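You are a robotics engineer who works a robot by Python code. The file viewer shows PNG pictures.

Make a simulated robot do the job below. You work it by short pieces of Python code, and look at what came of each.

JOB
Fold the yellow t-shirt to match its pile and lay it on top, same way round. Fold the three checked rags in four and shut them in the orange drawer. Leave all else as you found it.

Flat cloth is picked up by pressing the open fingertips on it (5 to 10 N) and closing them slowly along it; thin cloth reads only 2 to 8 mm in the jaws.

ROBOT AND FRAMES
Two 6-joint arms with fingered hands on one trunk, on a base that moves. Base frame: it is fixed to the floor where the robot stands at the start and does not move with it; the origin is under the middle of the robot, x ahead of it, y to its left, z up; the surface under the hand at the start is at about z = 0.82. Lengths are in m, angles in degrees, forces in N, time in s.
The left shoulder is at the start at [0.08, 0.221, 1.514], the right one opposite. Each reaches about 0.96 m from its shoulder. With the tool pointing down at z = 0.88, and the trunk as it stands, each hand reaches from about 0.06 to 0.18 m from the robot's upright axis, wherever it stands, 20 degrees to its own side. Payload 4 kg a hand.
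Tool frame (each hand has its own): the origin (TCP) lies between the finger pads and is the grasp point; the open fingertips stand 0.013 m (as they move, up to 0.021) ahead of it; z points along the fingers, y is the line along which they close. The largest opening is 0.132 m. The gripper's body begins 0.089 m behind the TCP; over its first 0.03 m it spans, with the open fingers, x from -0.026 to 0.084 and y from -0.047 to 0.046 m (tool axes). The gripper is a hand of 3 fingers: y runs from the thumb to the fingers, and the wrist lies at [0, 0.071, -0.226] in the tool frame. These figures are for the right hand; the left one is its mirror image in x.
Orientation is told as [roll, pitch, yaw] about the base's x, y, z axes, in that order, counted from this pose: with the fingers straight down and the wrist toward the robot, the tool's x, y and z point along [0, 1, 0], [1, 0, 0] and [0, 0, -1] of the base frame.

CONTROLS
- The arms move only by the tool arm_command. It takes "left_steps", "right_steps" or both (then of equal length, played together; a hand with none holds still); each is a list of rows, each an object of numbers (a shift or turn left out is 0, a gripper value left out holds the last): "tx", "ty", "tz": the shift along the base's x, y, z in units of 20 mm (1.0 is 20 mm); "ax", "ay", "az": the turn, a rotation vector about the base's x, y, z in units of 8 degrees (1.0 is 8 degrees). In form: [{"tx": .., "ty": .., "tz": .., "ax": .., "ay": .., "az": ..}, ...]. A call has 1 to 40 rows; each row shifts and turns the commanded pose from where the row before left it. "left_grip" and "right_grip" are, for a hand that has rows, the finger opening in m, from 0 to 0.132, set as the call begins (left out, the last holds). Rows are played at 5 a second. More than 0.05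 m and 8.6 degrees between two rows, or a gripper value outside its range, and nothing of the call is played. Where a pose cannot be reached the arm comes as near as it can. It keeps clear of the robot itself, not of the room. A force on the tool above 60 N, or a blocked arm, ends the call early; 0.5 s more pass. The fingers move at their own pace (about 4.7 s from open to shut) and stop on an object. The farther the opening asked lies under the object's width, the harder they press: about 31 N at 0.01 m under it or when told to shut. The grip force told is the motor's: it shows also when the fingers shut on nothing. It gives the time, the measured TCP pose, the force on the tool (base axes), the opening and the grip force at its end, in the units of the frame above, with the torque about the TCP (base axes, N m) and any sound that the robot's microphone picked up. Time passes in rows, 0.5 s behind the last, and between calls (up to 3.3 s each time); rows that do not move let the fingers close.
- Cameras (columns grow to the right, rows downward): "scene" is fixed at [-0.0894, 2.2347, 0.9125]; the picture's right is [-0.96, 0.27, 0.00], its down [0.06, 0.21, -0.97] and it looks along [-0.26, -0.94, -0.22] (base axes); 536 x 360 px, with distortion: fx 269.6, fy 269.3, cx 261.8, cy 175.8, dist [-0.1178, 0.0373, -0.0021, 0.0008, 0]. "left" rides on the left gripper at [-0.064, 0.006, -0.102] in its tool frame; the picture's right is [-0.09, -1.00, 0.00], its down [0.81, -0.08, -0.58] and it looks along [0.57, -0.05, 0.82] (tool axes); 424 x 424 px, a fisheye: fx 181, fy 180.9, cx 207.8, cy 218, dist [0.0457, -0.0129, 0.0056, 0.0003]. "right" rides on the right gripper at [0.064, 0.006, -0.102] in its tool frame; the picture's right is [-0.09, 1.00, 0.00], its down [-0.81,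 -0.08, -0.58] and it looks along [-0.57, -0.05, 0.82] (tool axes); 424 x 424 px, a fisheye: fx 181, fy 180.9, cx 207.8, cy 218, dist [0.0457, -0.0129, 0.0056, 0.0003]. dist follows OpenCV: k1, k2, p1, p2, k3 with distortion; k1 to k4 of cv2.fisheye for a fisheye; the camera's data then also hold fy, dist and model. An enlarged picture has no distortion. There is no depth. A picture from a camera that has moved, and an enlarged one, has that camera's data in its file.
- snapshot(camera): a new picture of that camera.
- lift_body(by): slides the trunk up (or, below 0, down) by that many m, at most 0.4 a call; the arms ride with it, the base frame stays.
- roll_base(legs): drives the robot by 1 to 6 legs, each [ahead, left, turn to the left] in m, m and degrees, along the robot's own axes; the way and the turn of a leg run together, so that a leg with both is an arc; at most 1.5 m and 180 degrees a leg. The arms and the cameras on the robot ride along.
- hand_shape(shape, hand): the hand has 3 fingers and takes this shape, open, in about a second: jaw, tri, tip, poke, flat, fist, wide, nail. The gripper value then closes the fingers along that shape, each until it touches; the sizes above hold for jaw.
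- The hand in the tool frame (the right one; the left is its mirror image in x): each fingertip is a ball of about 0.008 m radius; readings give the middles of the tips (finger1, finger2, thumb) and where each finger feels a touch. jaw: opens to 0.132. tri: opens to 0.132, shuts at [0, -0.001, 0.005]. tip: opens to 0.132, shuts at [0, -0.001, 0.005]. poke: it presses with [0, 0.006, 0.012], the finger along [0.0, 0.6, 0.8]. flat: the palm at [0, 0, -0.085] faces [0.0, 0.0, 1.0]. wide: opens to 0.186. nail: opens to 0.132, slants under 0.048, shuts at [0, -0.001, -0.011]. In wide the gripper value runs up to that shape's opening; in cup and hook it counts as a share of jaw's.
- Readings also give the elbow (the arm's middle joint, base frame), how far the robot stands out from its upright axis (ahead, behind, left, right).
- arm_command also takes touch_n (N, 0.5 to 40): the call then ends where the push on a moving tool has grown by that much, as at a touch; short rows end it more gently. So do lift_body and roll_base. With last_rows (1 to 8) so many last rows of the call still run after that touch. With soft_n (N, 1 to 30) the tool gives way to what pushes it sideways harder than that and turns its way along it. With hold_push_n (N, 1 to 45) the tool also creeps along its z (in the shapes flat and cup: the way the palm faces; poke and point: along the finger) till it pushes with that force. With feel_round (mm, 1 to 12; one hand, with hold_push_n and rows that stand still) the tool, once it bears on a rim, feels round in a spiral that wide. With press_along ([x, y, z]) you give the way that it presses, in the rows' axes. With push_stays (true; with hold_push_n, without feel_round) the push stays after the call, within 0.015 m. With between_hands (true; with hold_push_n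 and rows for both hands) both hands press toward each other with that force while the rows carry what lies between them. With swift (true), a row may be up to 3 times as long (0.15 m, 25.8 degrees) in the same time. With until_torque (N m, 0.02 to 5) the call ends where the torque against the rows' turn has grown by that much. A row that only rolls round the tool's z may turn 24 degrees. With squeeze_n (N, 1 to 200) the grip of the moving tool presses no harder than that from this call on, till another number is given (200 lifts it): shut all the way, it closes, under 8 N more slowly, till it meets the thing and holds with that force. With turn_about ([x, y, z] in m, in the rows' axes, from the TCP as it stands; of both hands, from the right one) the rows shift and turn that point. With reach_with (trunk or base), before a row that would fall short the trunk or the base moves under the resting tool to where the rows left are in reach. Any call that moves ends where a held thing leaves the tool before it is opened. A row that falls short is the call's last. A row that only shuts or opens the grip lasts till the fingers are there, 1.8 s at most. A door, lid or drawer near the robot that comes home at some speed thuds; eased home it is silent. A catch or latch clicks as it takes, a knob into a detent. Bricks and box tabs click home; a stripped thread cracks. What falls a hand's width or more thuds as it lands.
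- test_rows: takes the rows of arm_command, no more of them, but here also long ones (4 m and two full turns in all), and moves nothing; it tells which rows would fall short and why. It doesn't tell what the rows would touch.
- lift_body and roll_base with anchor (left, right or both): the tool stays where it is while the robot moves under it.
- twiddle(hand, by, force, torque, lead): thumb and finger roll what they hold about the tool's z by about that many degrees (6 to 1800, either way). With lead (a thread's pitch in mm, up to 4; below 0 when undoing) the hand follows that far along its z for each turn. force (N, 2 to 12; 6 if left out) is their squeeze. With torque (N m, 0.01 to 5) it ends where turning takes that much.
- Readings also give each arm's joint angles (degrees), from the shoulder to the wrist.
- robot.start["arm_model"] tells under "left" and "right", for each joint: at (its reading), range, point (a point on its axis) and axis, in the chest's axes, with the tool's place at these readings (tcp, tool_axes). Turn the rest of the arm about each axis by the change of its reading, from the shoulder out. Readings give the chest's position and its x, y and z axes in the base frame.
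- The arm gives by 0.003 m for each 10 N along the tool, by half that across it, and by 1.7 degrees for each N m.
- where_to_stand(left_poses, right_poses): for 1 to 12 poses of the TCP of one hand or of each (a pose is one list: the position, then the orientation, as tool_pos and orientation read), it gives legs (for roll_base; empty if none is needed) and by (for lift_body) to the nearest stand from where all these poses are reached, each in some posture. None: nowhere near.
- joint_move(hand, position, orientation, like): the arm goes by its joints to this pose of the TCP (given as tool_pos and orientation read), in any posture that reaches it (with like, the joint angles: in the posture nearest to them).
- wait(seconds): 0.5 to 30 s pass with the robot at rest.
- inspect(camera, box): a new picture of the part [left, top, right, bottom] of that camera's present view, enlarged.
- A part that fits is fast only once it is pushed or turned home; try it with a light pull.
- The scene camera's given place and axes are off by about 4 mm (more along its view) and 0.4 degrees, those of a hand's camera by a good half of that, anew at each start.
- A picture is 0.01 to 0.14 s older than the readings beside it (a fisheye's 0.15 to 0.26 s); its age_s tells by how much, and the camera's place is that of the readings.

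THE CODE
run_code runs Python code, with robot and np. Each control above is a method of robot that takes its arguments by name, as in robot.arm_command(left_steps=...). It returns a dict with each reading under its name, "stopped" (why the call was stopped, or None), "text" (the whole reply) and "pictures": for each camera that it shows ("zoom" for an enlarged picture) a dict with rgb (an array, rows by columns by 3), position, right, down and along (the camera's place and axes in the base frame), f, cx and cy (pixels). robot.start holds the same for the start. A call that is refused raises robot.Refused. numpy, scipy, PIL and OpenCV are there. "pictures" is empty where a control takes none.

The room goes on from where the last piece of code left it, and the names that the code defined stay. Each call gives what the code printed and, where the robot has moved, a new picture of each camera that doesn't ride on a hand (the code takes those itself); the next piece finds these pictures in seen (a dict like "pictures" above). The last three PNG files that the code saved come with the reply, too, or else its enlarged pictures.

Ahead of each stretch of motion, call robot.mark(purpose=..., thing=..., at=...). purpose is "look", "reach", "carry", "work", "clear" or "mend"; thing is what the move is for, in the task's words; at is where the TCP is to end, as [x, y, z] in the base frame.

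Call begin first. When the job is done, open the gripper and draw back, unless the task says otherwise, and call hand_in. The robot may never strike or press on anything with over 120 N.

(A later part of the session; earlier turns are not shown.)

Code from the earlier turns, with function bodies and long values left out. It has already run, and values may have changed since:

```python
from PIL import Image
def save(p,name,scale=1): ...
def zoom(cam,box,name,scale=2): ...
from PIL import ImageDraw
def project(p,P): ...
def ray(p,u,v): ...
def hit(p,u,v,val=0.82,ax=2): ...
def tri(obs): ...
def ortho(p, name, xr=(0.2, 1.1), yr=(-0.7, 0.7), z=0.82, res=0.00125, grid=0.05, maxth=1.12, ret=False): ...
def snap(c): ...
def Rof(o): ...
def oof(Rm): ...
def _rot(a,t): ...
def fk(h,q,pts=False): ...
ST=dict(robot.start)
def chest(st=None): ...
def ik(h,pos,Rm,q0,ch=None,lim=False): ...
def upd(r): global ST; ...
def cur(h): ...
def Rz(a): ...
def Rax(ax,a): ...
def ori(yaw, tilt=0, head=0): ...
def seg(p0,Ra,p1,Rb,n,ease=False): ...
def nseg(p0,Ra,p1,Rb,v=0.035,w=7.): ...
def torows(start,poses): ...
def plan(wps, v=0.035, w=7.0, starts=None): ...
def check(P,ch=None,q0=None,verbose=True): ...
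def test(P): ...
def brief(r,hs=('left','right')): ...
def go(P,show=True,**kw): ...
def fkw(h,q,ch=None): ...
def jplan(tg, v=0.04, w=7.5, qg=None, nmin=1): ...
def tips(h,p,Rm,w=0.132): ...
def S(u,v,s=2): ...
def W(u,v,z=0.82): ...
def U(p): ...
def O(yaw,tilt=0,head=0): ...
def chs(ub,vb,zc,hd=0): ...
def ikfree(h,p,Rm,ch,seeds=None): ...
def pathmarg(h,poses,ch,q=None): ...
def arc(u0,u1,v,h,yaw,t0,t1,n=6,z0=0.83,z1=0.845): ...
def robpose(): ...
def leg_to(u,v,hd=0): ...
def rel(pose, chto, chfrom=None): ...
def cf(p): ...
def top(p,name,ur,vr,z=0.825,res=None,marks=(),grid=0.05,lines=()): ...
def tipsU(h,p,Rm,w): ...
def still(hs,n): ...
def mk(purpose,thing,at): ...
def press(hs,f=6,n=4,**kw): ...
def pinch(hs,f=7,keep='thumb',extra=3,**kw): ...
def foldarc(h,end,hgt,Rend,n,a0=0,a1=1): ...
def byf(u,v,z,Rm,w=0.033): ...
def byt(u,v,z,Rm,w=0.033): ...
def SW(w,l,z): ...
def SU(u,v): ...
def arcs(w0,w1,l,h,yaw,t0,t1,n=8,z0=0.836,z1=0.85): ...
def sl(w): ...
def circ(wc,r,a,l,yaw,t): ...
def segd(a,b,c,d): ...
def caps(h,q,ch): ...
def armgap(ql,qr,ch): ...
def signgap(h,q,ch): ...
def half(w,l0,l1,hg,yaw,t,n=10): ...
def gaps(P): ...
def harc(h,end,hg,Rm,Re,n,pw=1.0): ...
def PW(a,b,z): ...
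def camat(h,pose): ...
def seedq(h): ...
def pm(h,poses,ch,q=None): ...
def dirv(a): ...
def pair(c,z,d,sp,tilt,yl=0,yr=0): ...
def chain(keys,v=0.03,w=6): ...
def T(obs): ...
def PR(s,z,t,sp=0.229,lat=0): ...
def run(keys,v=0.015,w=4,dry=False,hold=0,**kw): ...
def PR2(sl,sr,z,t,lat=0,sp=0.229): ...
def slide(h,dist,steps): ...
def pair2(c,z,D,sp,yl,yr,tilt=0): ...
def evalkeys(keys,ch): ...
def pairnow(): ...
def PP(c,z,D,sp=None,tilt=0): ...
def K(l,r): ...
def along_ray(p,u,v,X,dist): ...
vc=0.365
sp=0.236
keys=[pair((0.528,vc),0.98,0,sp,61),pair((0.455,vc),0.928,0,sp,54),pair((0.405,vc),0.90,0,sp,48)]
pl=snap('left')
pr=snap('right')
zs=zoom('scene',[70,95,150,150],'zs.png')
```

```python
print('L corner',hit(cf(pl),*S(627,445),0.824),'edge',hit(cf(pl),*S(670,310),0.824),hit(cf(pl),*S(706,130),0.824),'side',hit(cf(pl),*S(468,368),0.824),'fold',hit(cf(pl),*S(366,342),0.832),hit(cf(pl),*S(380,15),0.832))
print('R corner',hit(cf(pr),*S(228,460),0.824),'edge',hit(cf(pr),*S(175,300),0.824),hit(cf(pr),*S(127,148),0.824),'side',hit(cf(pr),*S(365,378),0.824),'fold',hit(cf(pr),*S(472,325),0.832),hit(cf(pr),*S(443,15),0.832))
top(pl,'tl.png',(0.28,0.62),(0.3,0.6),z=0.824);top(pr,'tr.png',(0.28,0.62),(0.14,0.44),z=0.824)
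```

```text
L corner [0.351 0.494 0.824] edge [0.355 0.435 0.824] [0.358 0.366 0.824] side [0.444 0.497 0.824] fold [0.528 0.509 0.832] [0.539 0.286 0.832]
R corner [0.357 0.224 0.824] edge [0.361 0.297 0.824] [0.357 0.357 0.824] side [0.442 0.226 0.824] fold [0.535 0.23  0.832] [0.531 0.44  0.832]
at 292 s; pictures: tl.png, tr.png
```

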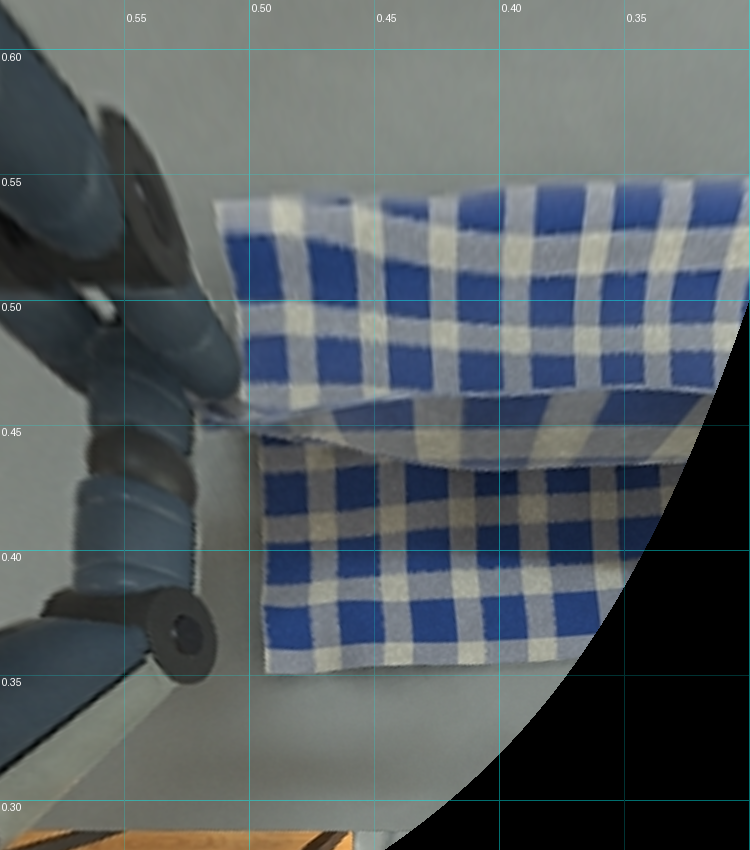

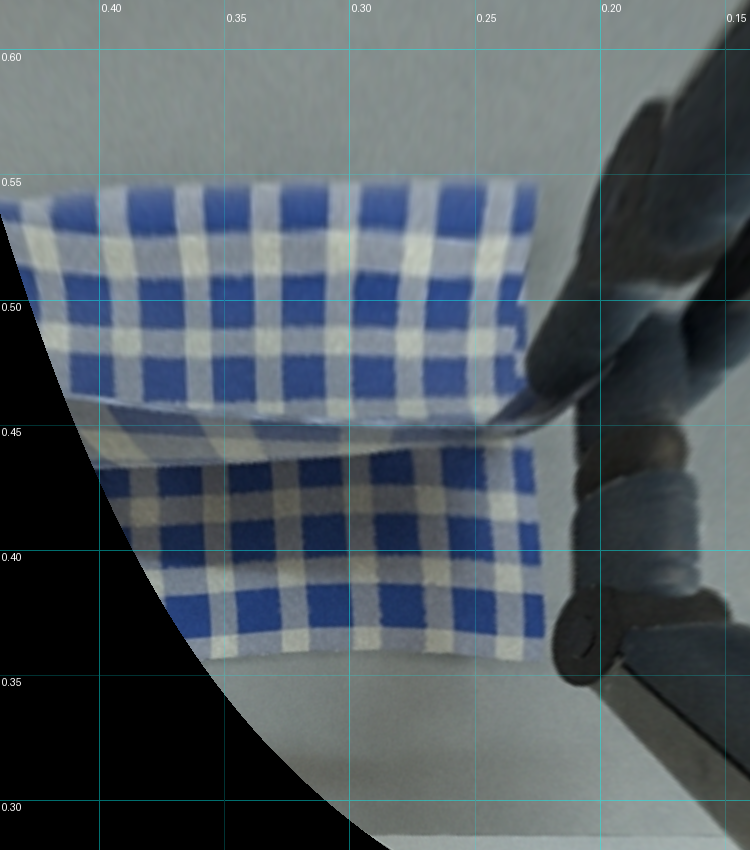

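```python
vc=0.360
mk('work','blue checked rag',W(0.392,vc+sp/2,0.856))
keys=[pair((0.475,vc),0.955,0,sp,55),pair((0.545,vc),0.985,0,sp,60),pair((0.56,vc),0.968,0,sp,58),pair((0.54,vc),0.95,0,sp,56),pair((0.47,vc),0.905,0,sp,51),pair((0.42,vc),0.872,0,sp,47),pair((0.394,vc),0.856,0,sp,45)]
r=run(keys,v=0.018,w=4)
pl=snap('left');pr=snap('right');save(pl,'l.png',2);save(pr,'r.png',2)
zs=zoom('scene',[70,105,130,145],'zs.png')
```

```text
left n 25 min margin 22 at 0 end q [ -9.  18.   0.  77.  -1. -90.   9.] elbow end [0.047 0.534 1.076] elbow zmin 1.08
right n 25 min margin 23 at 0 end q [-14.  19.   0.  75.  -1. -89.  14.] elbow end [-0.018  0.163  1.079] elbow zmin 1.08
arm gap min 0.056 at 0, sign gap min 0.186
t 297.8 stopped: None
  left [0.4772, 0.3952, 0.8562] [0.3, -44.9, -11.1] F [-0.6, -0.2, 0.8] w 0.0 g 31.1 q [-9.7, 17.4, 0.0, 77.8, -1.1, -90.3, 9.6]
  right [0.4317, 0.1637, 0.857] [0.0, -44.7, -10.8] F [0.3, -0.1, 1.3] w 0.0 g 30.9 q [-14.2, 18.7, 0.0, 76.2, -1.2, -90.1, 14.1]
at 298 s; pictures: scene, l.png, r.png, zs.png
```

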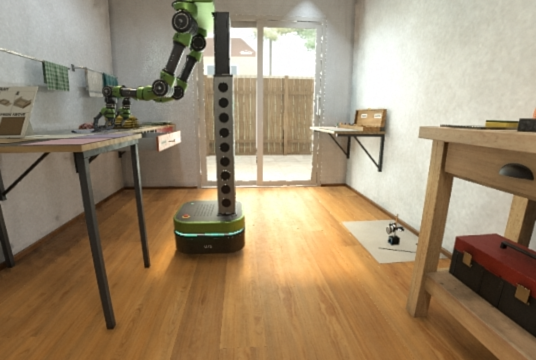

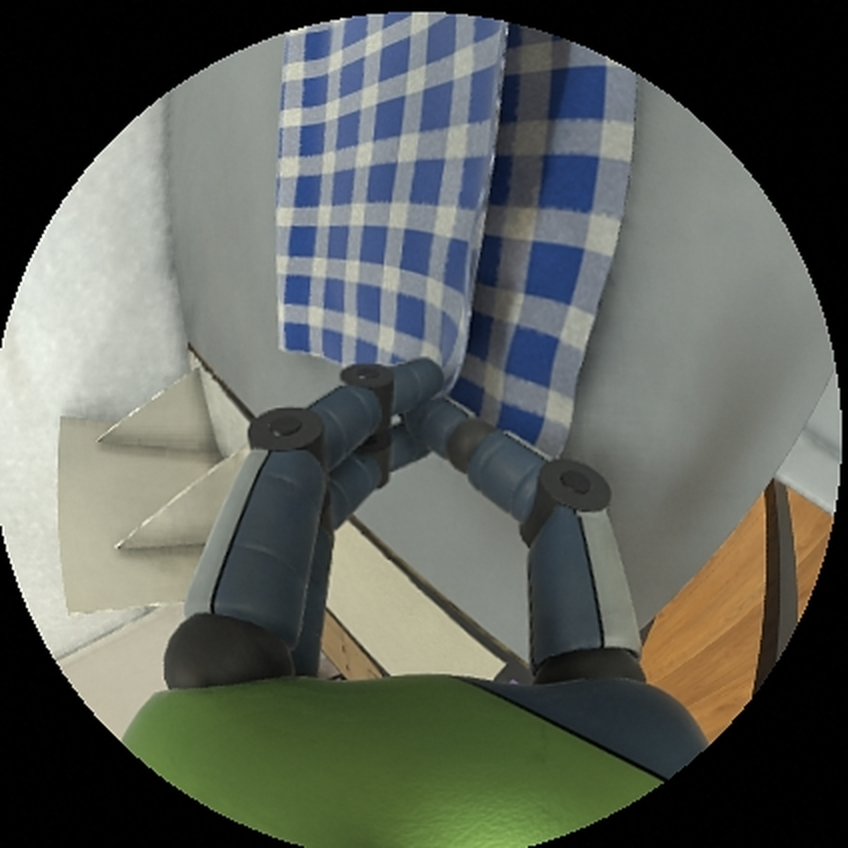

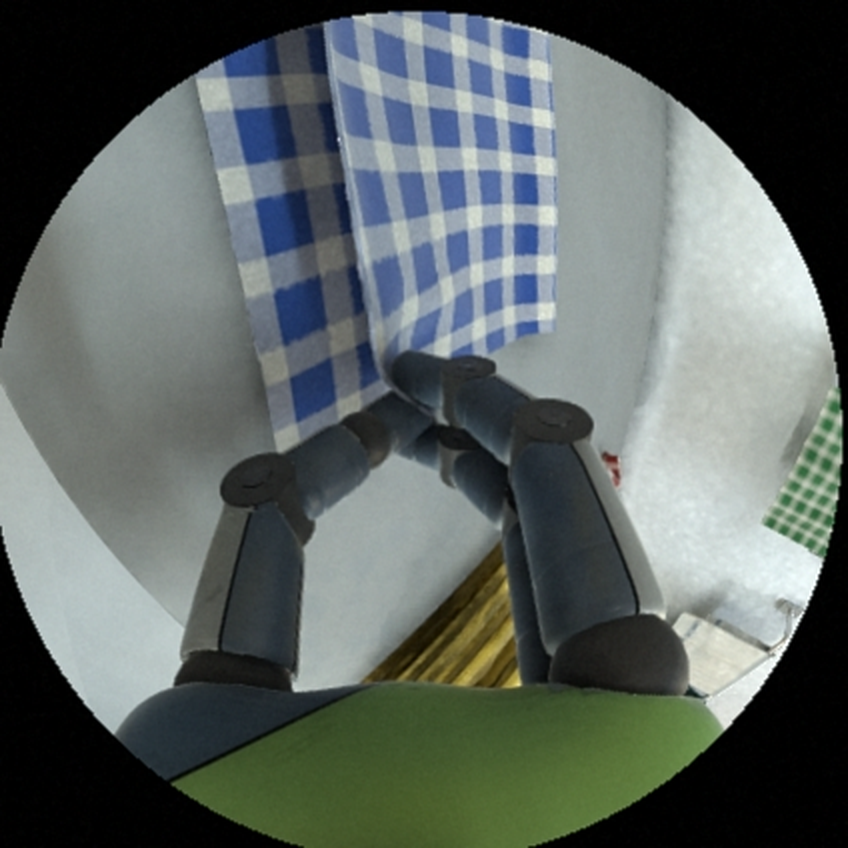

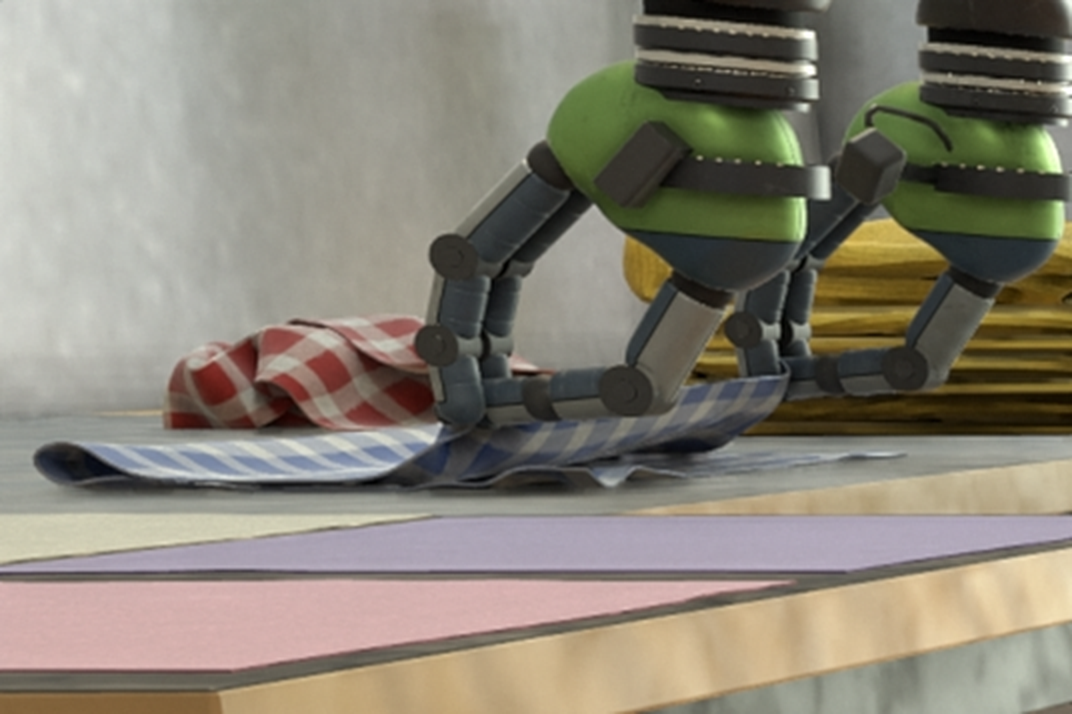

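```python
top(pl,'tl.png',(0.30,0.60),(0.28,0.54),z=0.826,grid=0.02);top(pr,'tr.png',(0.30,0.60),(0.18,0.44),z=0.826,grid=0.02)
```

```text
at 298 s; pictures: tl.png, tr.png
```

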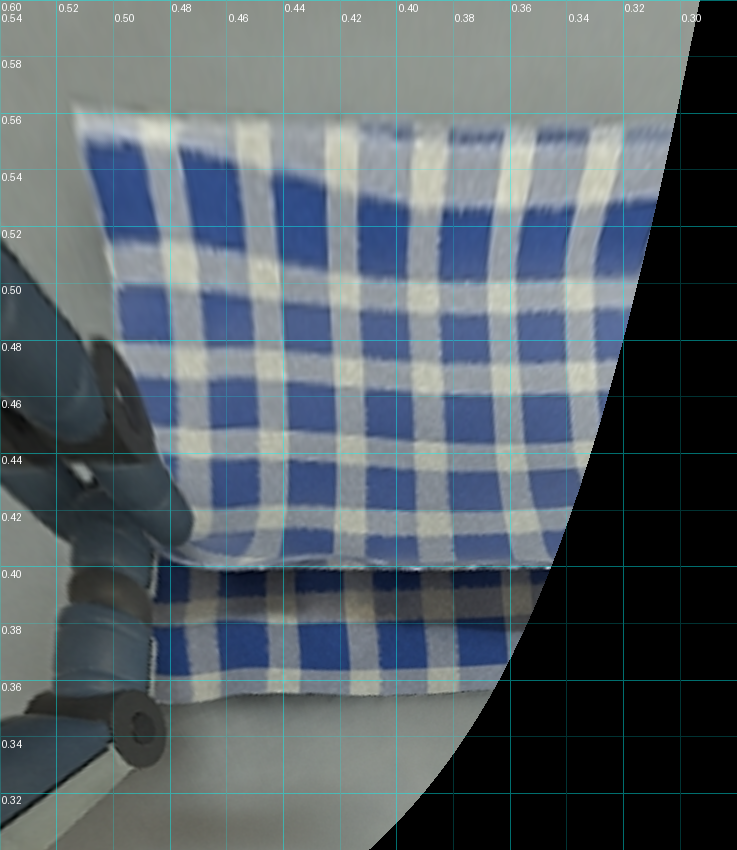

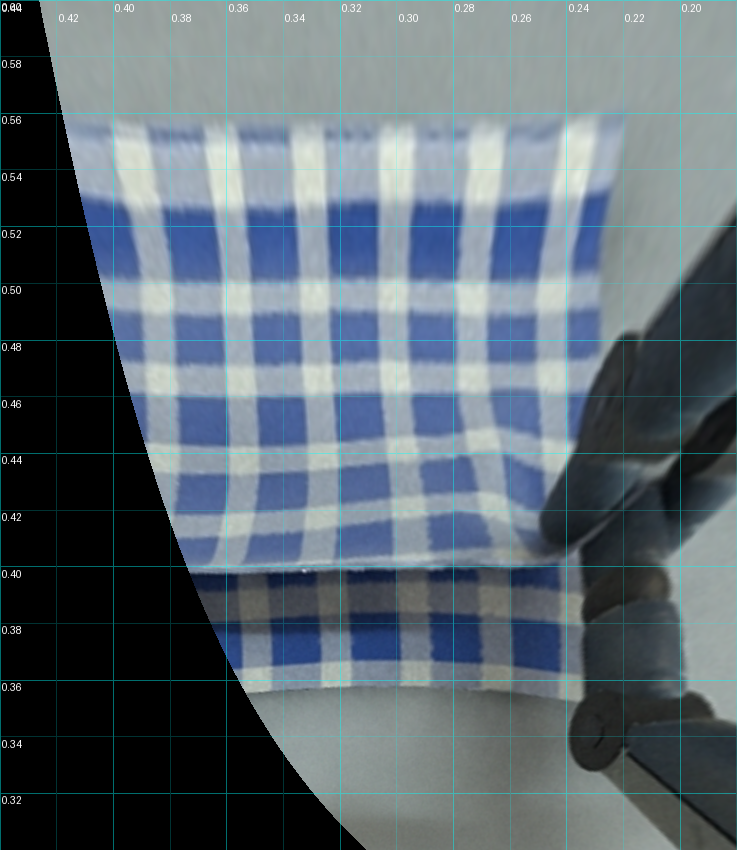

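```python
mk('work','blue checked rag',W(0.386,vc+sp/2,0.854))
r=run([pair((0.387,vc),0.854,0,sp,46)],v=0.008,w=4)
mk('clear','blue checked rag',W(0.33,vc+sp/2,0.90))
r=upd(robot.arm_command(**still(['left','right'],5),left_grip=0.024,right_grip=0.024));brief(r)
r=run([pair((0.362,vc),0.864,0,sp,46),pair((0.335,vc),0.90,0,sp,42)],v=0.014,w=4)
pl=snap('left');pr=snap('right');save(pl,'l.png',2);save(pr,'r.png',2)
zs=zoom('scene',[70,105,130,145],'zs.png')
```

```text
left n 1 min margin 26 at 0 end q [-10.  16.   0.  79.  -1. -89.   9.] elbow end [0.037 0.537 1.071] elbow zmin 1.07
right n 1 min margin 26 at 0 end q [-15.  18.   0.  76.  -2. -88.  15.] elbow end [-0.028  0.163  1.075] elbow zmin 1.07
arm gap min 0.056 at 0, sign gap min 0.287
t 298.5 stopped: None
  left [0.4696, 0.3963, 0.8544] [0.2, -45.9, -11.0] F [-0.1, -0.6, 0.7] w 0.0 g 31.0 q [-9.9, 15.7, 0.0, 79.7, -1.2, -89.4, 9.8]
  right [0.4257, 0.1639, 0.8536] [-0.2, -46.0, -10.7] F [0.9, -0.2, 1.5] w 0.0 g 31.1 q [-14.5, 17.1, 0.0, 77.5, -1.6, -88.7, 14.4]
t 300.3 stopped: None
  left [0.4703, 0.3963, 0.8539] [0.2, -45.9, -11.0] F [-0.1, -0.5, 0.6] w 0.0257 g 0.0 q [-9.9, 15.8, 0.0, 79.5, -1.2, -89.3, 9.8]
  right [0.4257, 0.1641, 0.8538] [-0.2, -46.0, -10.7] F [1.1, -0.3, 1.1] w 0.025 g 0.0 q [-14.5, 17.0, 0.0, 77.6, -1.6, -88.7, 14.4]
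  | left_mean force: [-0.08, -0.51, 0.65]
  | right_mean force: [0.84, -0.27, 1.25]
left n 6 min margin 11 at 5 end q [ -10.   11.    0.   95.   -0. -104.   10.] elbow end [0.006 0.547 1.06 ] elbow zmin 1.06
right n 6 min margin 11 at 5 end q [ -16.   12.    0.   93.   -1. -103.   16.] elbow end [-0.061  0.163  1.062] elbow zmin 1.06
arm gap min 0.056 at 2, sign gap min 0.298
t 302.1 stopped: None
  left [0.4195, 0.406, 0.9] [-0.2, -42.2, -10.7] F [-0.3, -0.1, 0.1] w 0.0257 g 0.1 q [-10.6, 10.5, 0.0, 95.5, -0.3, -103.6, 10.5]
  right [0.3754, 0.1742, 0.9002] [-0.2, -41.9, -10.5] F [0.8, -0.9, 1.0] w 0.0248 g 0.1 q [-15.7, 12.1, 0.0, 93.4, -0.7, -103.6, 15.4]
at 302 s; pictures: scene, l.png, r.png, zs.png
```

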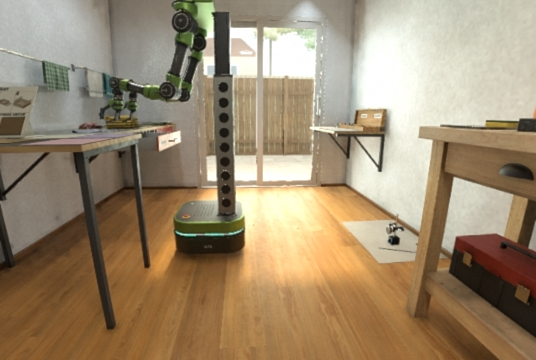

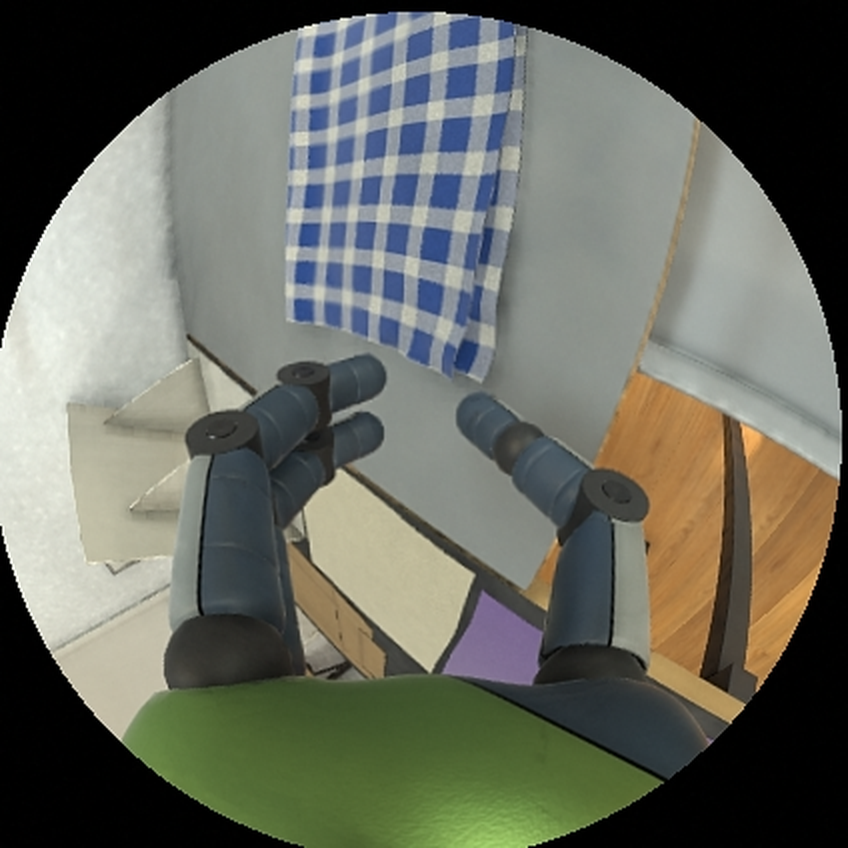

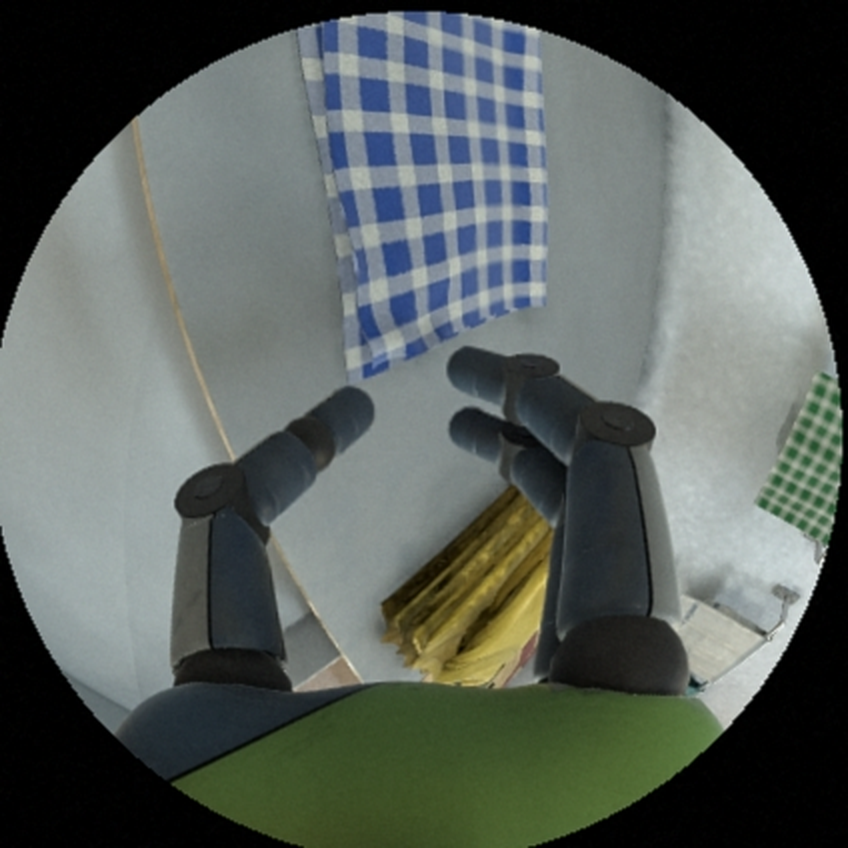

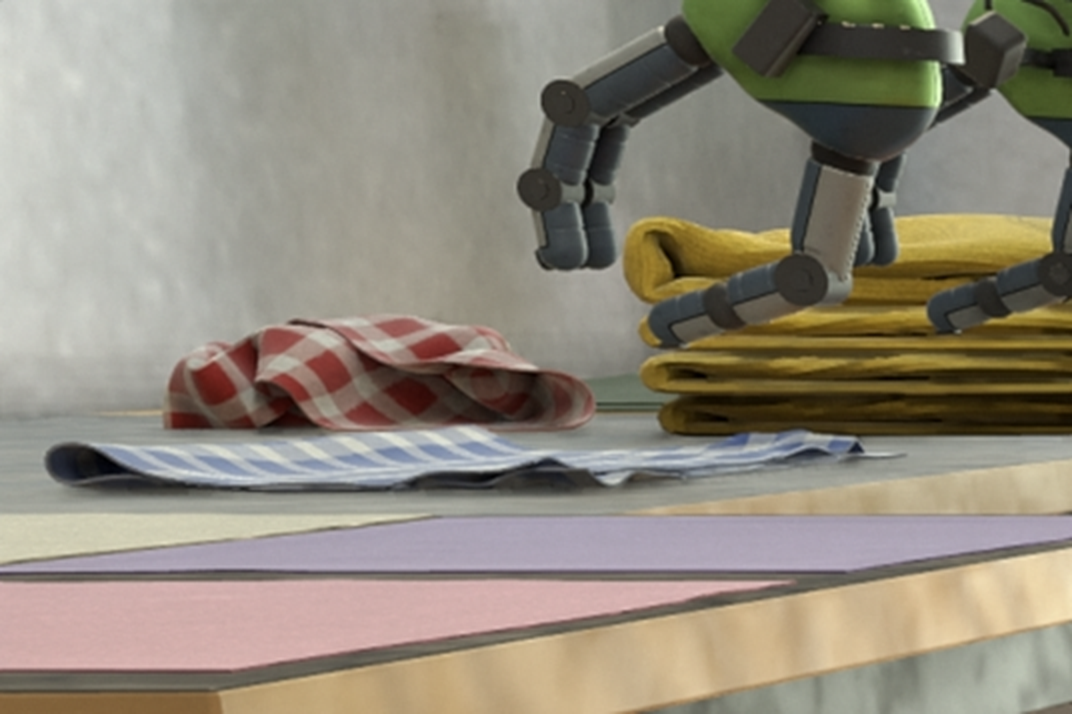

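```python
top(pl,'tl.png',(0.32,0.58),(0.28,0.54),z=0.824,grid=0.02);top(pr,'tr.png',(0.32,0.58),(0.19,0.45),z=0.824,grid=0.02)
def RX(yaw,tilt,roll):
    # vertical hand, leaned by tilt (fingers away from robot) then its top leaned toward +v by roll
    return Rax(W(1,0,0),-roll)@O(yaw,tilt)
def KX(un,uf,v,z,tilt=0,roll=0,near='right'):
    u={'right':un,'left':uf} if near=='right' else {'left':un,'right':uf}
    return {'left':(W(u['left'],v,z),RX(90,tilt,roll)),'right':(W(u['right'],v,z),RX(-90,tilt,roll))}
print(U(-RX(90,0,30)[:,2]))
for near in('right','left'):
 for sg,v0,v1 in((-1,0.43,0.29),(1,0.27,0.40)):
  seqX=[KX(0.372,0.515,0.36,0.835,near=near),KX(0.372,0.515,0.36,0.99,10,near=near),KX(0.10,0.243,v0,0.99,22,near=near),KX(0.10,0.243,v0,0.86,22,near=near),KX(0.10,0.243,v1,0.745,22,sg*35,near=near)]
  for ub in(-0.10,-0.16,-0.22):
    for vb in (0.28,0.36,0.42):
        print(near,sg,ub,vb,[evalkeys(seqX,chs(ub,vb,zc))[:2] for zc in (1.36,1.45)])
```

```text
[0.    0.5   0.866]
right -1 -0.1 0.28 [([-6, -59], np.float64(-0.017)), ([5, -15], np.float64(0.0))]
right -1 -0.1 0.36 [([-4, 0], np.float64(0.0)), ([7, 3], np.float64(0.0))]
right -1 -0.1 0.42 [([0, -12], np.float64(0.001)), ([10, -3], np.float64(0.0))]
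right -1 -0.16 0.28 [([1, 13], np.float64(-0.018)), ([12, 15], np.float64(0.0))]
right -1 -0.16 0.36 [([3, 2], np.float64(0.0)), ([13, 12], np.float64(0.0))]
right -1 -0.16 0.42 [([7, -5], np.float64(0.0)), ([-162, 6], np.float64(-0.002))]
right -1 -0.22 0.28 [([7, 17], np.float64(-0.017)), ([-99, 26], np.float64(-0.016))]
right -1 -0.22 0.36 [([12, 6], np.float64(0.0)), ([-99, 16], np.float64(-0.012))]
right -1 -0.22 0.42 [([-99, 0], np.float64(-0.011)), ([-175, 10], np.float64(-0.016))]
right 1 -0.1 0.28 [([1, -10], np.float64(-0.068)), ([12, 2], np.float64(-0.04))]
right 1 -0.1 0.36 [([10, -17], np.float64(0.0)), ([20, -2], np.float64(0.0))]
right 1 -0.1 0.42 [([19, -19], np.float64(0.001)), ([27, -4], np.float64(0.0))]
right 1 -0.16 0.28 [([9, -7], np.float64(-0.053)), ([18, 4], np.float64(-0.028))]
right 1 -0.16 0.36 [([17, -13], np.float64(0.0)), ([26, 0], np.float64(0.0))]
right 1 -0.16 0.42 [([22, -15], np.float64(0.0)), ([-99, -1], np.float64(-0.002))]
right 1 -0.22 0.28 [([15, -2], np.float64(-0.043)), ([-99, 8], np.float64(-0.022))]
right 1 -0.22 0.36 [([13, -7], np.float64(0.0)), ([-99, 4], np.float64(-0.012))]
right 1 -0.22 0.42 [([-99, -9], np.float64(-0.011)), ([-99, 3], np.float64(-0.016))]
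left -1 -0.1 0.28 [([-19, 19], np.float64(0.001)), ([-4, 28], np.float64(0.0))]
left -1 -0.1 0.36 [([-16, 8], np.float64(0.0)), ([-2, 18], np.float64(0.0))]
left -1 -0.1 0.42 [([-10, 2], np.float64(-0.038)), ([1, 12], np.float64(-0.02))]
left -1 -0.16 0.28 [([-15, 23], np.float64(0.0)), ([-1, -99], np.float64(-0.007))]
left -1 -0.16 0.36 [([-12, 15], np.float64(0.0)), ([0, 24], np.float64(0.0))]
left -1 -0.16 0.42 [([-7, 9], np.float64(-0.026)), ([4, 18], np.float64(-0.015))]
left -1 -0.22 0.28 [([-9, -99], np.float64(-0.013)), ([3, -99], np.float64(-0.017))]
left -1 -0.22 0.36 [([-6, -101], np.float64(0.0)), ([4, -99], np.float64(-0.011))]
left -1 -0.22 0.42 [([-2, 16], np.float64(-0.019)), ([8, -99], np.float64(-0.015))]
left 1 -0.1 0.28 [([-10, 0], np.float64(0.001)), ([-2, 10], np.float64(0.0))]
left 1 -0.1 0.36 [([1, -4], np.float64(0.0)), ([-47, 6], np.float64(0.0))]
left 1 -0.1 0.42 [([-99, -6], np.float64(-0.014)), ([-51, 5], np.float64(0.0))]
left 1 -0.16 0.28 [([-5, 7], np.float64(0.0)), ([5, -99], np.float64(-0.007))]
left 1 -0.16 0.36 [([4, 3], np.float64(0.0)), ([14, 13], np.float64(0.0))]
left 1 -0.16 0.42 [([13, 1], np.float64(-0.016)), ([16, 12], np.float64(0.0))]
left 1 -0.22 0.28 [([0, -99], np.float64(-0.013)), ([10, -99], np.float64(-0.017))]
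left 1 -0.22 0.36 [([8, -119], np.float64(0.0)), ([18, -99], np.float64(-0.011))]
left 1 -0.22 0.42 [([17, 7], np.float64(-0.016)), ([26, -99], np.float64(-0.015))]
at 302 s; pictures: tl.png, tr.png
```

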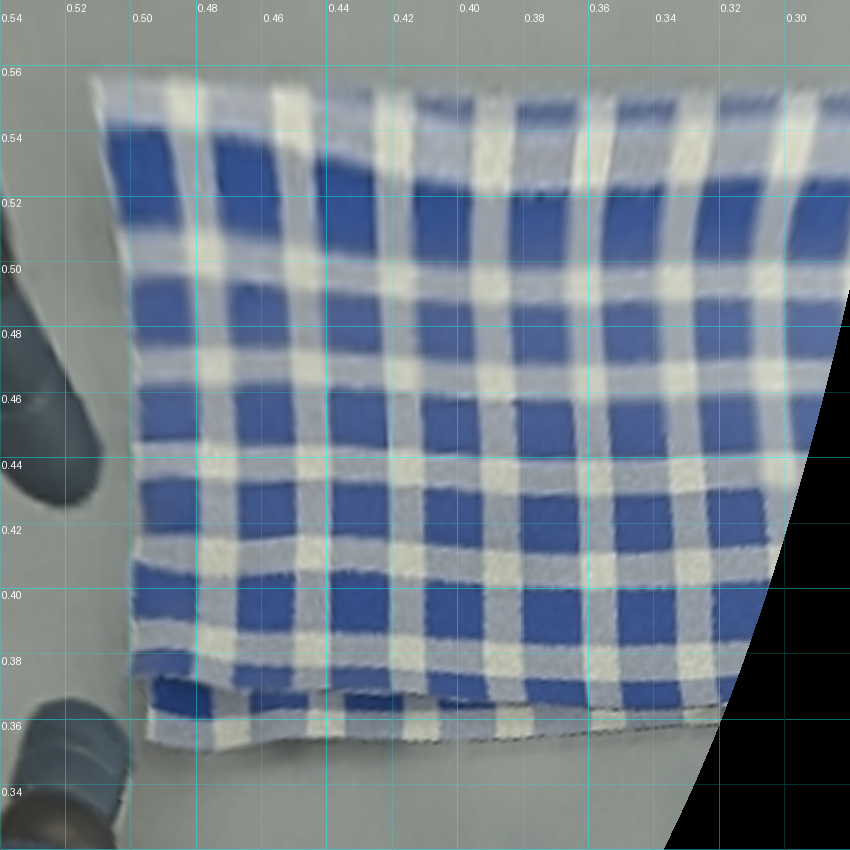

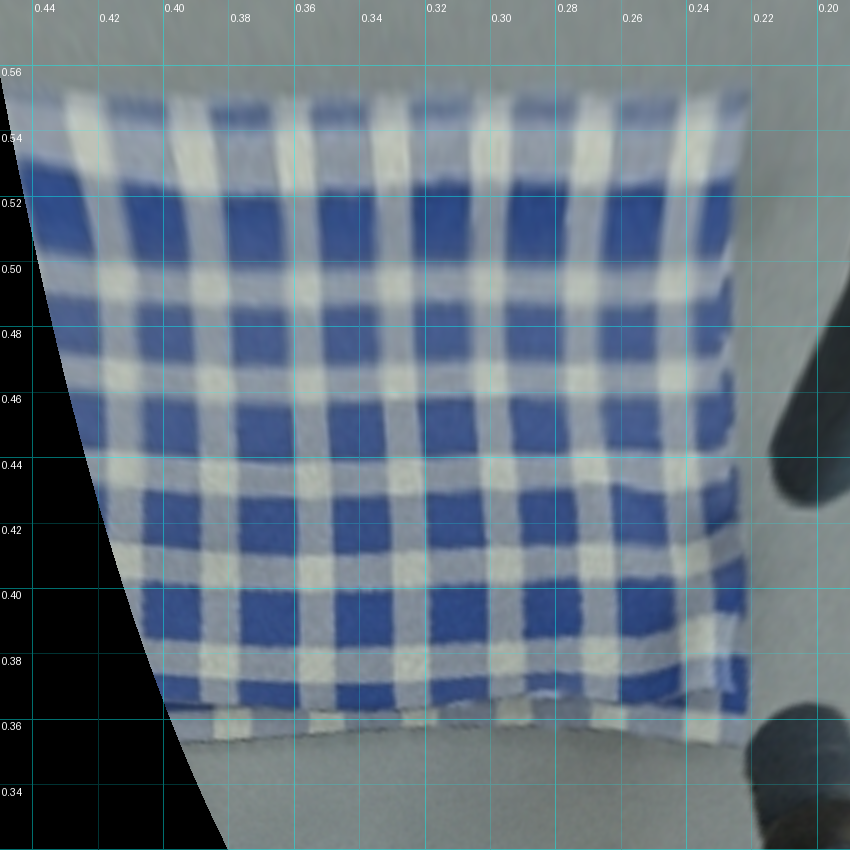

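```python
def KX2(un,uf,v,z,tn=0,tf=0,roll=0,vf=None):
    return {'left':(W(un,v,z),RX(90,tn,roll)),'right':(W(uf,v if vf is None else vf,z),RX(-90,tf,roll))}
seqX=[KX2(0.371,0.524,0.36,0.88,5,0),KX2(0.371,0.524,0.36,0.835,5,0),KX2(0.371,0.524,0.333,0.97,15,12),KX2(0.09,0.243,0.26,0.965,24,22),KX2(0.09,0.243,0.26,0.82,24,22),KX2(0.09,0.243,0.375,0.75,22,22,35)]
for ub in(-0.14,-0.17,-0.20):
  for vb in (0.34,0.37,0.40):
    print(ub,vb,[evalkeys(seqX,chs(ub,vb,1.42,hd))[:2] for hd in (-10,0,10)])
```

```text
-0.14 0.34 [([-46, -111], np.float64(0.007)), ([10, 10], np.float64(0.02)), ([14, 5], np.float64(0.02))]
-0.14 0.37 [([-99, -99], np.float64(0.015)), ([8, 9], np.float64(0.018)), ([18, 5], np.float64(0.016))]
-0.14 0.4 [([-50, -99], np.float64(0.01)), ([7, 9], np.float64(0.009)), ([16, 4], np.float64(0.006))]
-0.17 0.34 [([9, -99], np.float64(-0.004)), ([12, -110], np.float64(0.019)), ([16, 9], np.float64(0.02))]
-0.17 0.37 [([7, -99], np.float64(-0.002)), ([16, -111], np.float64(0.02)), ([19, 8], np.float64(0.014))]
-0.17 0.4 [([6, -99], np.float64(-0.0)), ([14, 10], np.float64(0.007)), ([23, 8], np.float64(0.005))]
-0.2 0.34 [([10, -99], np.float64(-0.009)), ([14, -99], np.float64(0.0)), ([18, -112], np.float64(0.02))]
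-0.2 0.37 [([14, -99], np.float64(-0.01)), ([17, -99], np.float64(0.003)), ([21, 12], np.float64(0.012))]
-0.2 0.4 [([14, -99], np.float64(-0.01)), ([21, -99], np.float64(0.005)), ([25, 11], np.float64(0.003))]
at 302 s; pictures: none, as the robot has not moved
```

```python
mk('reach','blue checked rag',W(0.371,0.36,0.86))
r=upd(robot.roll_base(legs=[leg_to(-0.135,0.35,2)]));brief(r)
print(r['robot x, y, heading'],U(chest()[0]),[U(cur(h)[0]) for h in('left','right')])
keys=[K(((0.42,0.47,0.91),O(45,22)),((0.52,0.26,0.91),O(-45,20))),KX2(0.368,0.527,0.385,0.89,6,2,vf=0.335),KX2(0.371,0.524,0.36,0.858,5,0)]
r=run(keys,v=0.025,w=7.5,left_grip=0.055,right_grip=0.055)
pl=snap('left');pr=snap('right');save(pl,'l.png',2);save(pr,'r.png',2)
if r:
    tg=KX2(0.371,0.524,0.36,0.835,5,0)
    top(pl,'tl.png',(0.32,0.48),(0.28,0.44),z=0.823,grid=0.02,marks=tipsU('left',*tg['left'],0.055))
```

```text
t 304.1 stopped: None
  left [0.5679, 0.4117, 0.8993] [-0.2, -42.1, -8.6] F [-0.4, 0.0, 0.8] w 0.0257 g 0.0 q [-10.6, 10.5, 0.0, 95.4, -0.3, -103.6, 10.5]
  right [0.532, 0.1786, 0.8994] [-0.3, -41.9, -8.4] F [-0.4, -0.6, 1.3] w 0.0248 g 0.0 q [-15.7, 12.1, 0.0, 93.4, -0.7, -103.6, 15.4]
[-0.062, 0.3733, -8.7] [-0.13   0.351  1.42 ] [array([0.48 , 0.512, 0.899]), array([0.489, 0.276, 0.899])]
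left n 16 min margin 3 at 3 end q [-21.   9.   0.  92.  36. -83. 108.] elbow end [0.129 0.527 1.056] elbow zmin 1.05
right n 16 min margin 6 at 3 end q [-13.  36.   0.  51.  39. -78. 100.] elbow end [0.231 0.157 1.14 ] elbow zmin 1.07
arm gap min 0.020 at 15, sign gap min 0.175
t 307.9 stopped: None
  left [0.4302, 0.2836, 0.8586] [-5.0, -0.4, 78.9] F [0.5, -0.5, 0.4] w 0.0549 g 0.1 q [-21.6, 8.3, 0.0, 93.0, 35.7, -83.2, 108.8]
  right [0.5816, 0.2546, 0.8585] [-0.1, -0.1, -101.1] F [-0.4, -0.6, 0.5] w 0.0546 g 0.1 q [-13.3, 35.3, 0.0, 52.6, 39.0, -78.4, 100.8]
at 308 s; pictures: scene, l.png, r.png, tl.png
```

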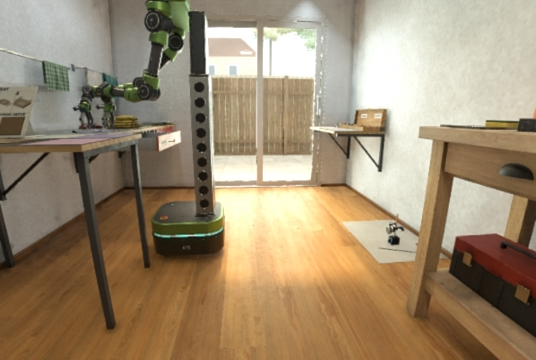

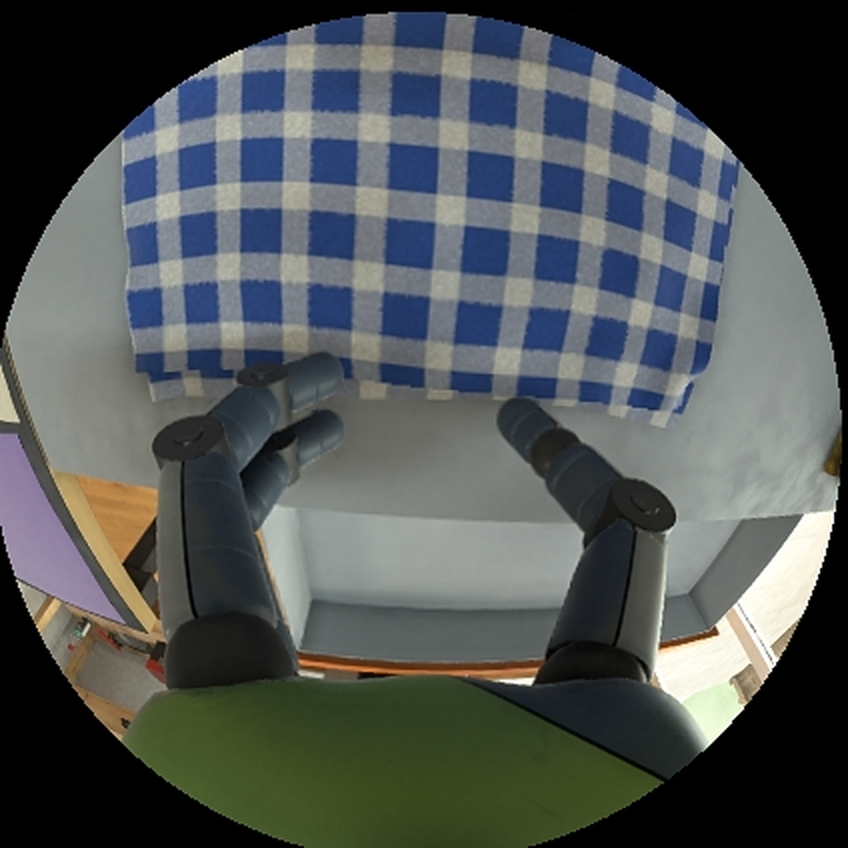

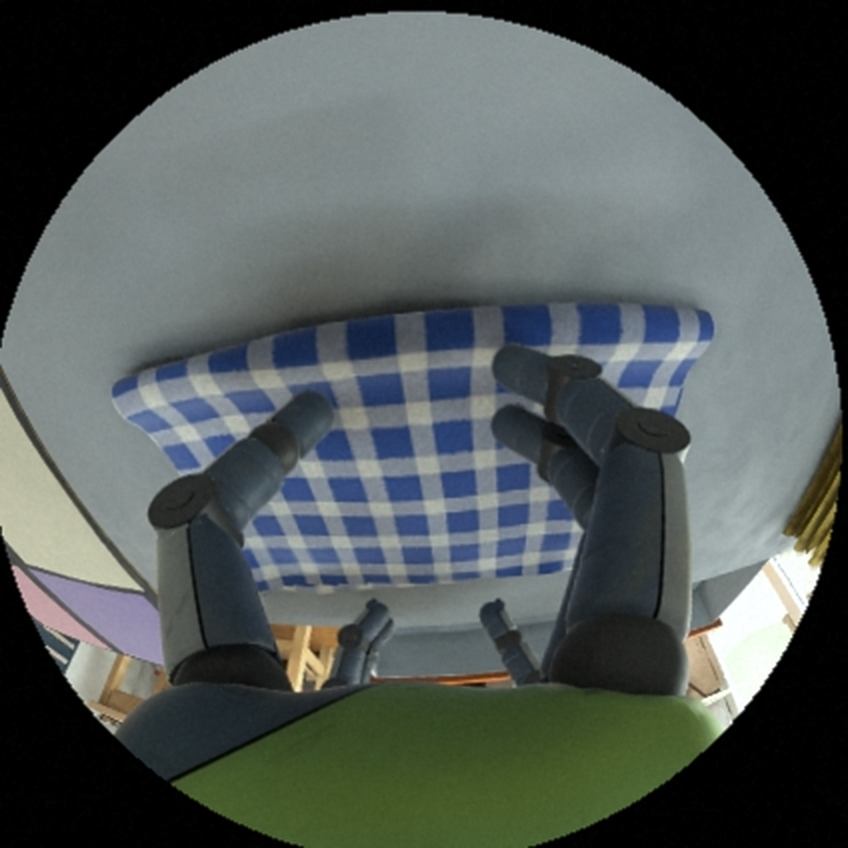

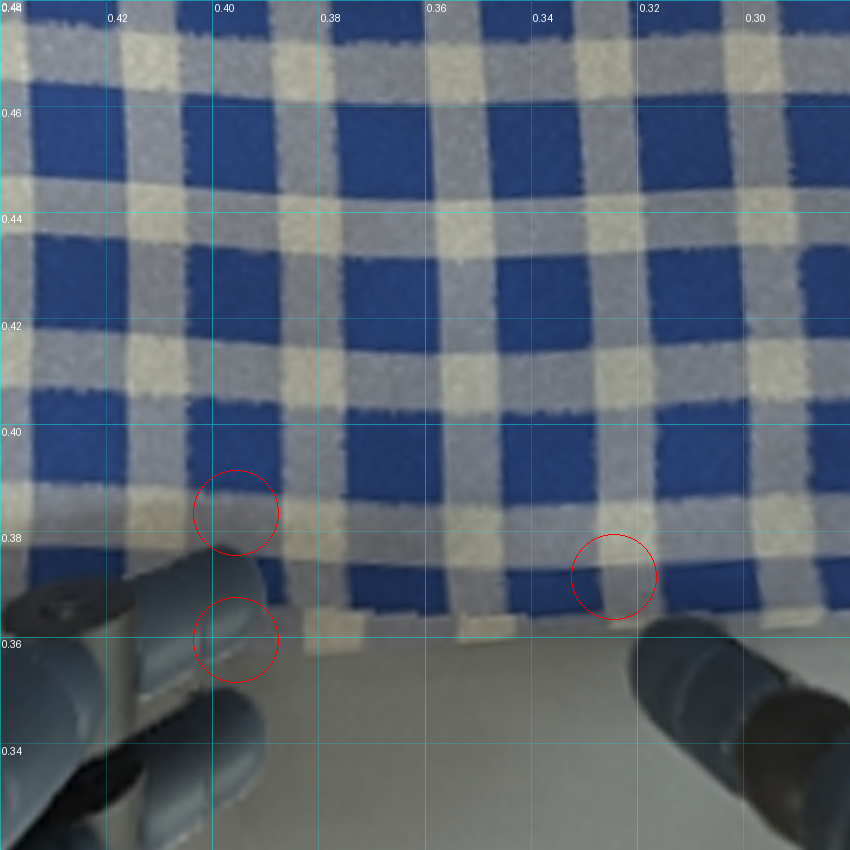

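```python
zl=zoom('left',[130,160,290,240],'zl.png')
p,Rm=cur('left')
ft=np.array(ST['left_fingertips']);print(ft)
I=Image.open('zl.png');D_=ImageDraw.Draw(I)
for t in ft:
    X=p+Rm@t;c=project(zl,X)[0]*2;rr=0.008/np.linalg.norm(X-zl['position'])*zl['f']*2
    D_.ellipse([c[0]-rr,c[1]-rr,c[0]+rr,c[1]+rr],outline=(255,0,0))
I.save('zl.png')
print([hit(cf(pl),*S(*x),0.824) for x in[(150,400),(670,427),(135,372),(683,410),(123,150),(737,165)]])
print([hit(cf(pr),*S(*x),0.83) for x in[(112,392),(713,318),(410,313)]])
```

```text
[[-0.012  0.035  0.005]
 [ 0.012  0.035  0.005]
 [ 0.    -0.037  0.004]]
[array([0.35 , 0.493, 0.824]), array([0.358, 0.225, 0.824]), array([0.365, 0.499, 0.824]), array([0.368, 0.221, 0.824]), array([0.471, 0.493, 0.824]), array([0.493, 0.226, 0.824])]
[array([0.537, 0.512, 0.83 ]), array([0.545, 0.224, 0.83 ]), array([0.549, 0.359, 0.83 ])]
at 308 s; pictures: zl.png
```

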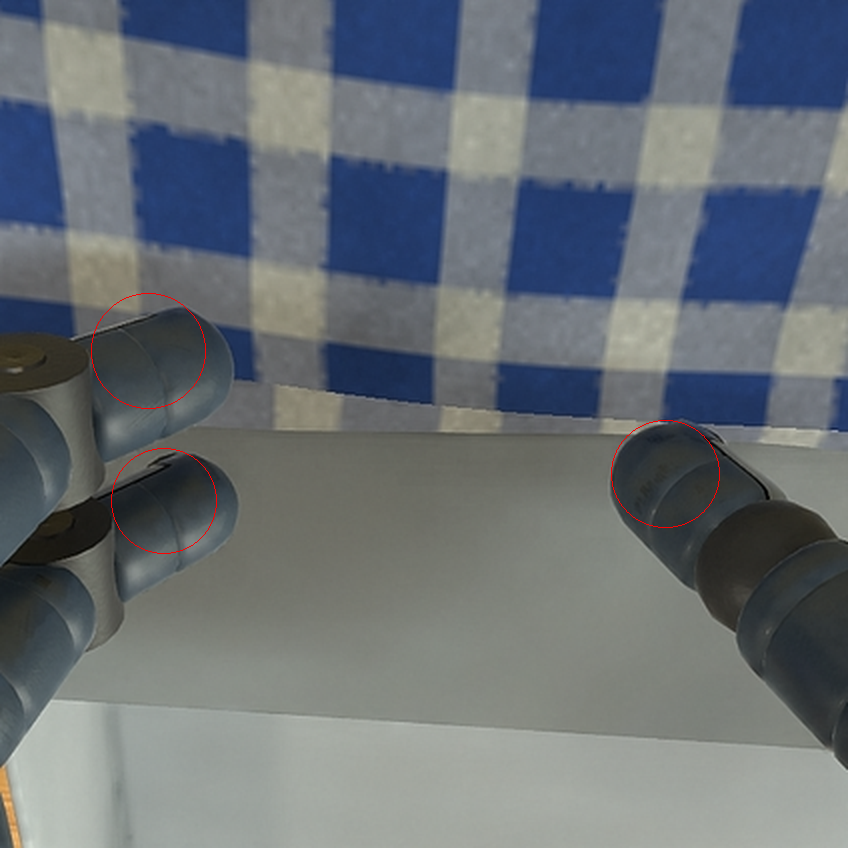

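```python
mk('reach','blue checked rag',W(0.3725,0.36,0.835))
r=run([KX2(0.3725,0.524,0.360,0.838,5,0,vf=0.361)],v=0.008,w=4)
r=press(['left','right'],7,5)
print(r.get('left_touch'),r.get('right_touch'))
pl=snap('left');save(pl,'l0.png',2)
mk('work','blue checked rag',W(0.3725,0.335,0.835))
r=pinch(['left','right'],7,keep={'left':'thumb','right':'fingers'})
pl=snap('left');pr=snap('right');save(pl,'l.png',2);save(pr,'r.png',2)
```

```text
left n 3 min margin 32 at 0 end q [-21.   9.   0.  88.  37. -80. 106.] elbow end [0.129 0.526 1.056] elbow zmin 1.06
right n 3 min margin 38 at 0 end q [-13.  38.   0.  45.  40. -74.  97.] elbow end [0.237 0.158 1.147] elbow zmin 1.14
arm gap min 0.019 at 2, sign gap min 0.255
t 309.0 stopped: None
  left [0.4345, 0.2828, 0.8377] [-4.9, 0.2, 79.4] F [0.7, -0.5, 0.2] w 0.0549 g 0.0 q [-21.2, 8.6, 0.0, 89.1, 36.5, -80.1, 106.7]
  right [0.5829, 0.2548, 0.8376] [-0.1, -0.2, -101.0] F [-0.4, 0.2, 0.1] w 0.0546 g 0.2 q [-13.4, 36.6, 0.0, 46.9, 39.7, -74.9, 97.8]
t 310.9 stopped: None
  left [0.435, 0.2824, 0.8357] [-5.0, 0.0, 79.4] F [-0.1, 0.4, 7.6] w 0.0551 g 0.1 q [-21.2, 8.9, 0.0, 88.2, 36.4, -79.7, 106.5]
  right [0.583, 0.2552, 0.8354] [0.1, -0.2, -101.0] F [-1.3, -1.2, 7.3] w 0.0546 g 0.1 q [-13.4, 37.1, 0.0, 45.4, 39.8, -74.1, 97.1]
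  | left_mean force: [-0.38, 0.1, 5.69]
  | left_touch: [-, [0.0152, 0.0363, 0.0132], -]
  | right_mean force: [-0.85, -0.59, 5.6]
[None, [0.0152, 0.0363, 0.0132], None] None
t 314.1 stopped: None
  left [0.4311, 0.2588, 0.8363] [-5.1, 0.2, 79.3] F [1.7, 1.4, 7.6] w 0.0037 g 0.0 q [-24.0, 10.2, 0.0, 86.7, 35.8, -77.7, 108.4]
  right [0.5789, 0.2311, 0.8362] [0.1, -0.2, -101.0] F [-2.6, -1.1, 8.0] w 0.0 g 31.9 q [-11.1, 35.5, 0.0, 48.3, 39.8, -76.6, 96.2]
  | left_mean force: [1.13, 1.57, 7.72]
  | left_touch: [-, [0.0161, 0.006, 0.0146], -]
  | right_mean force: [-1.94, -0.88, 8.12]
at 315 s; pictures: scene, l0.png, l.png, r.png
```

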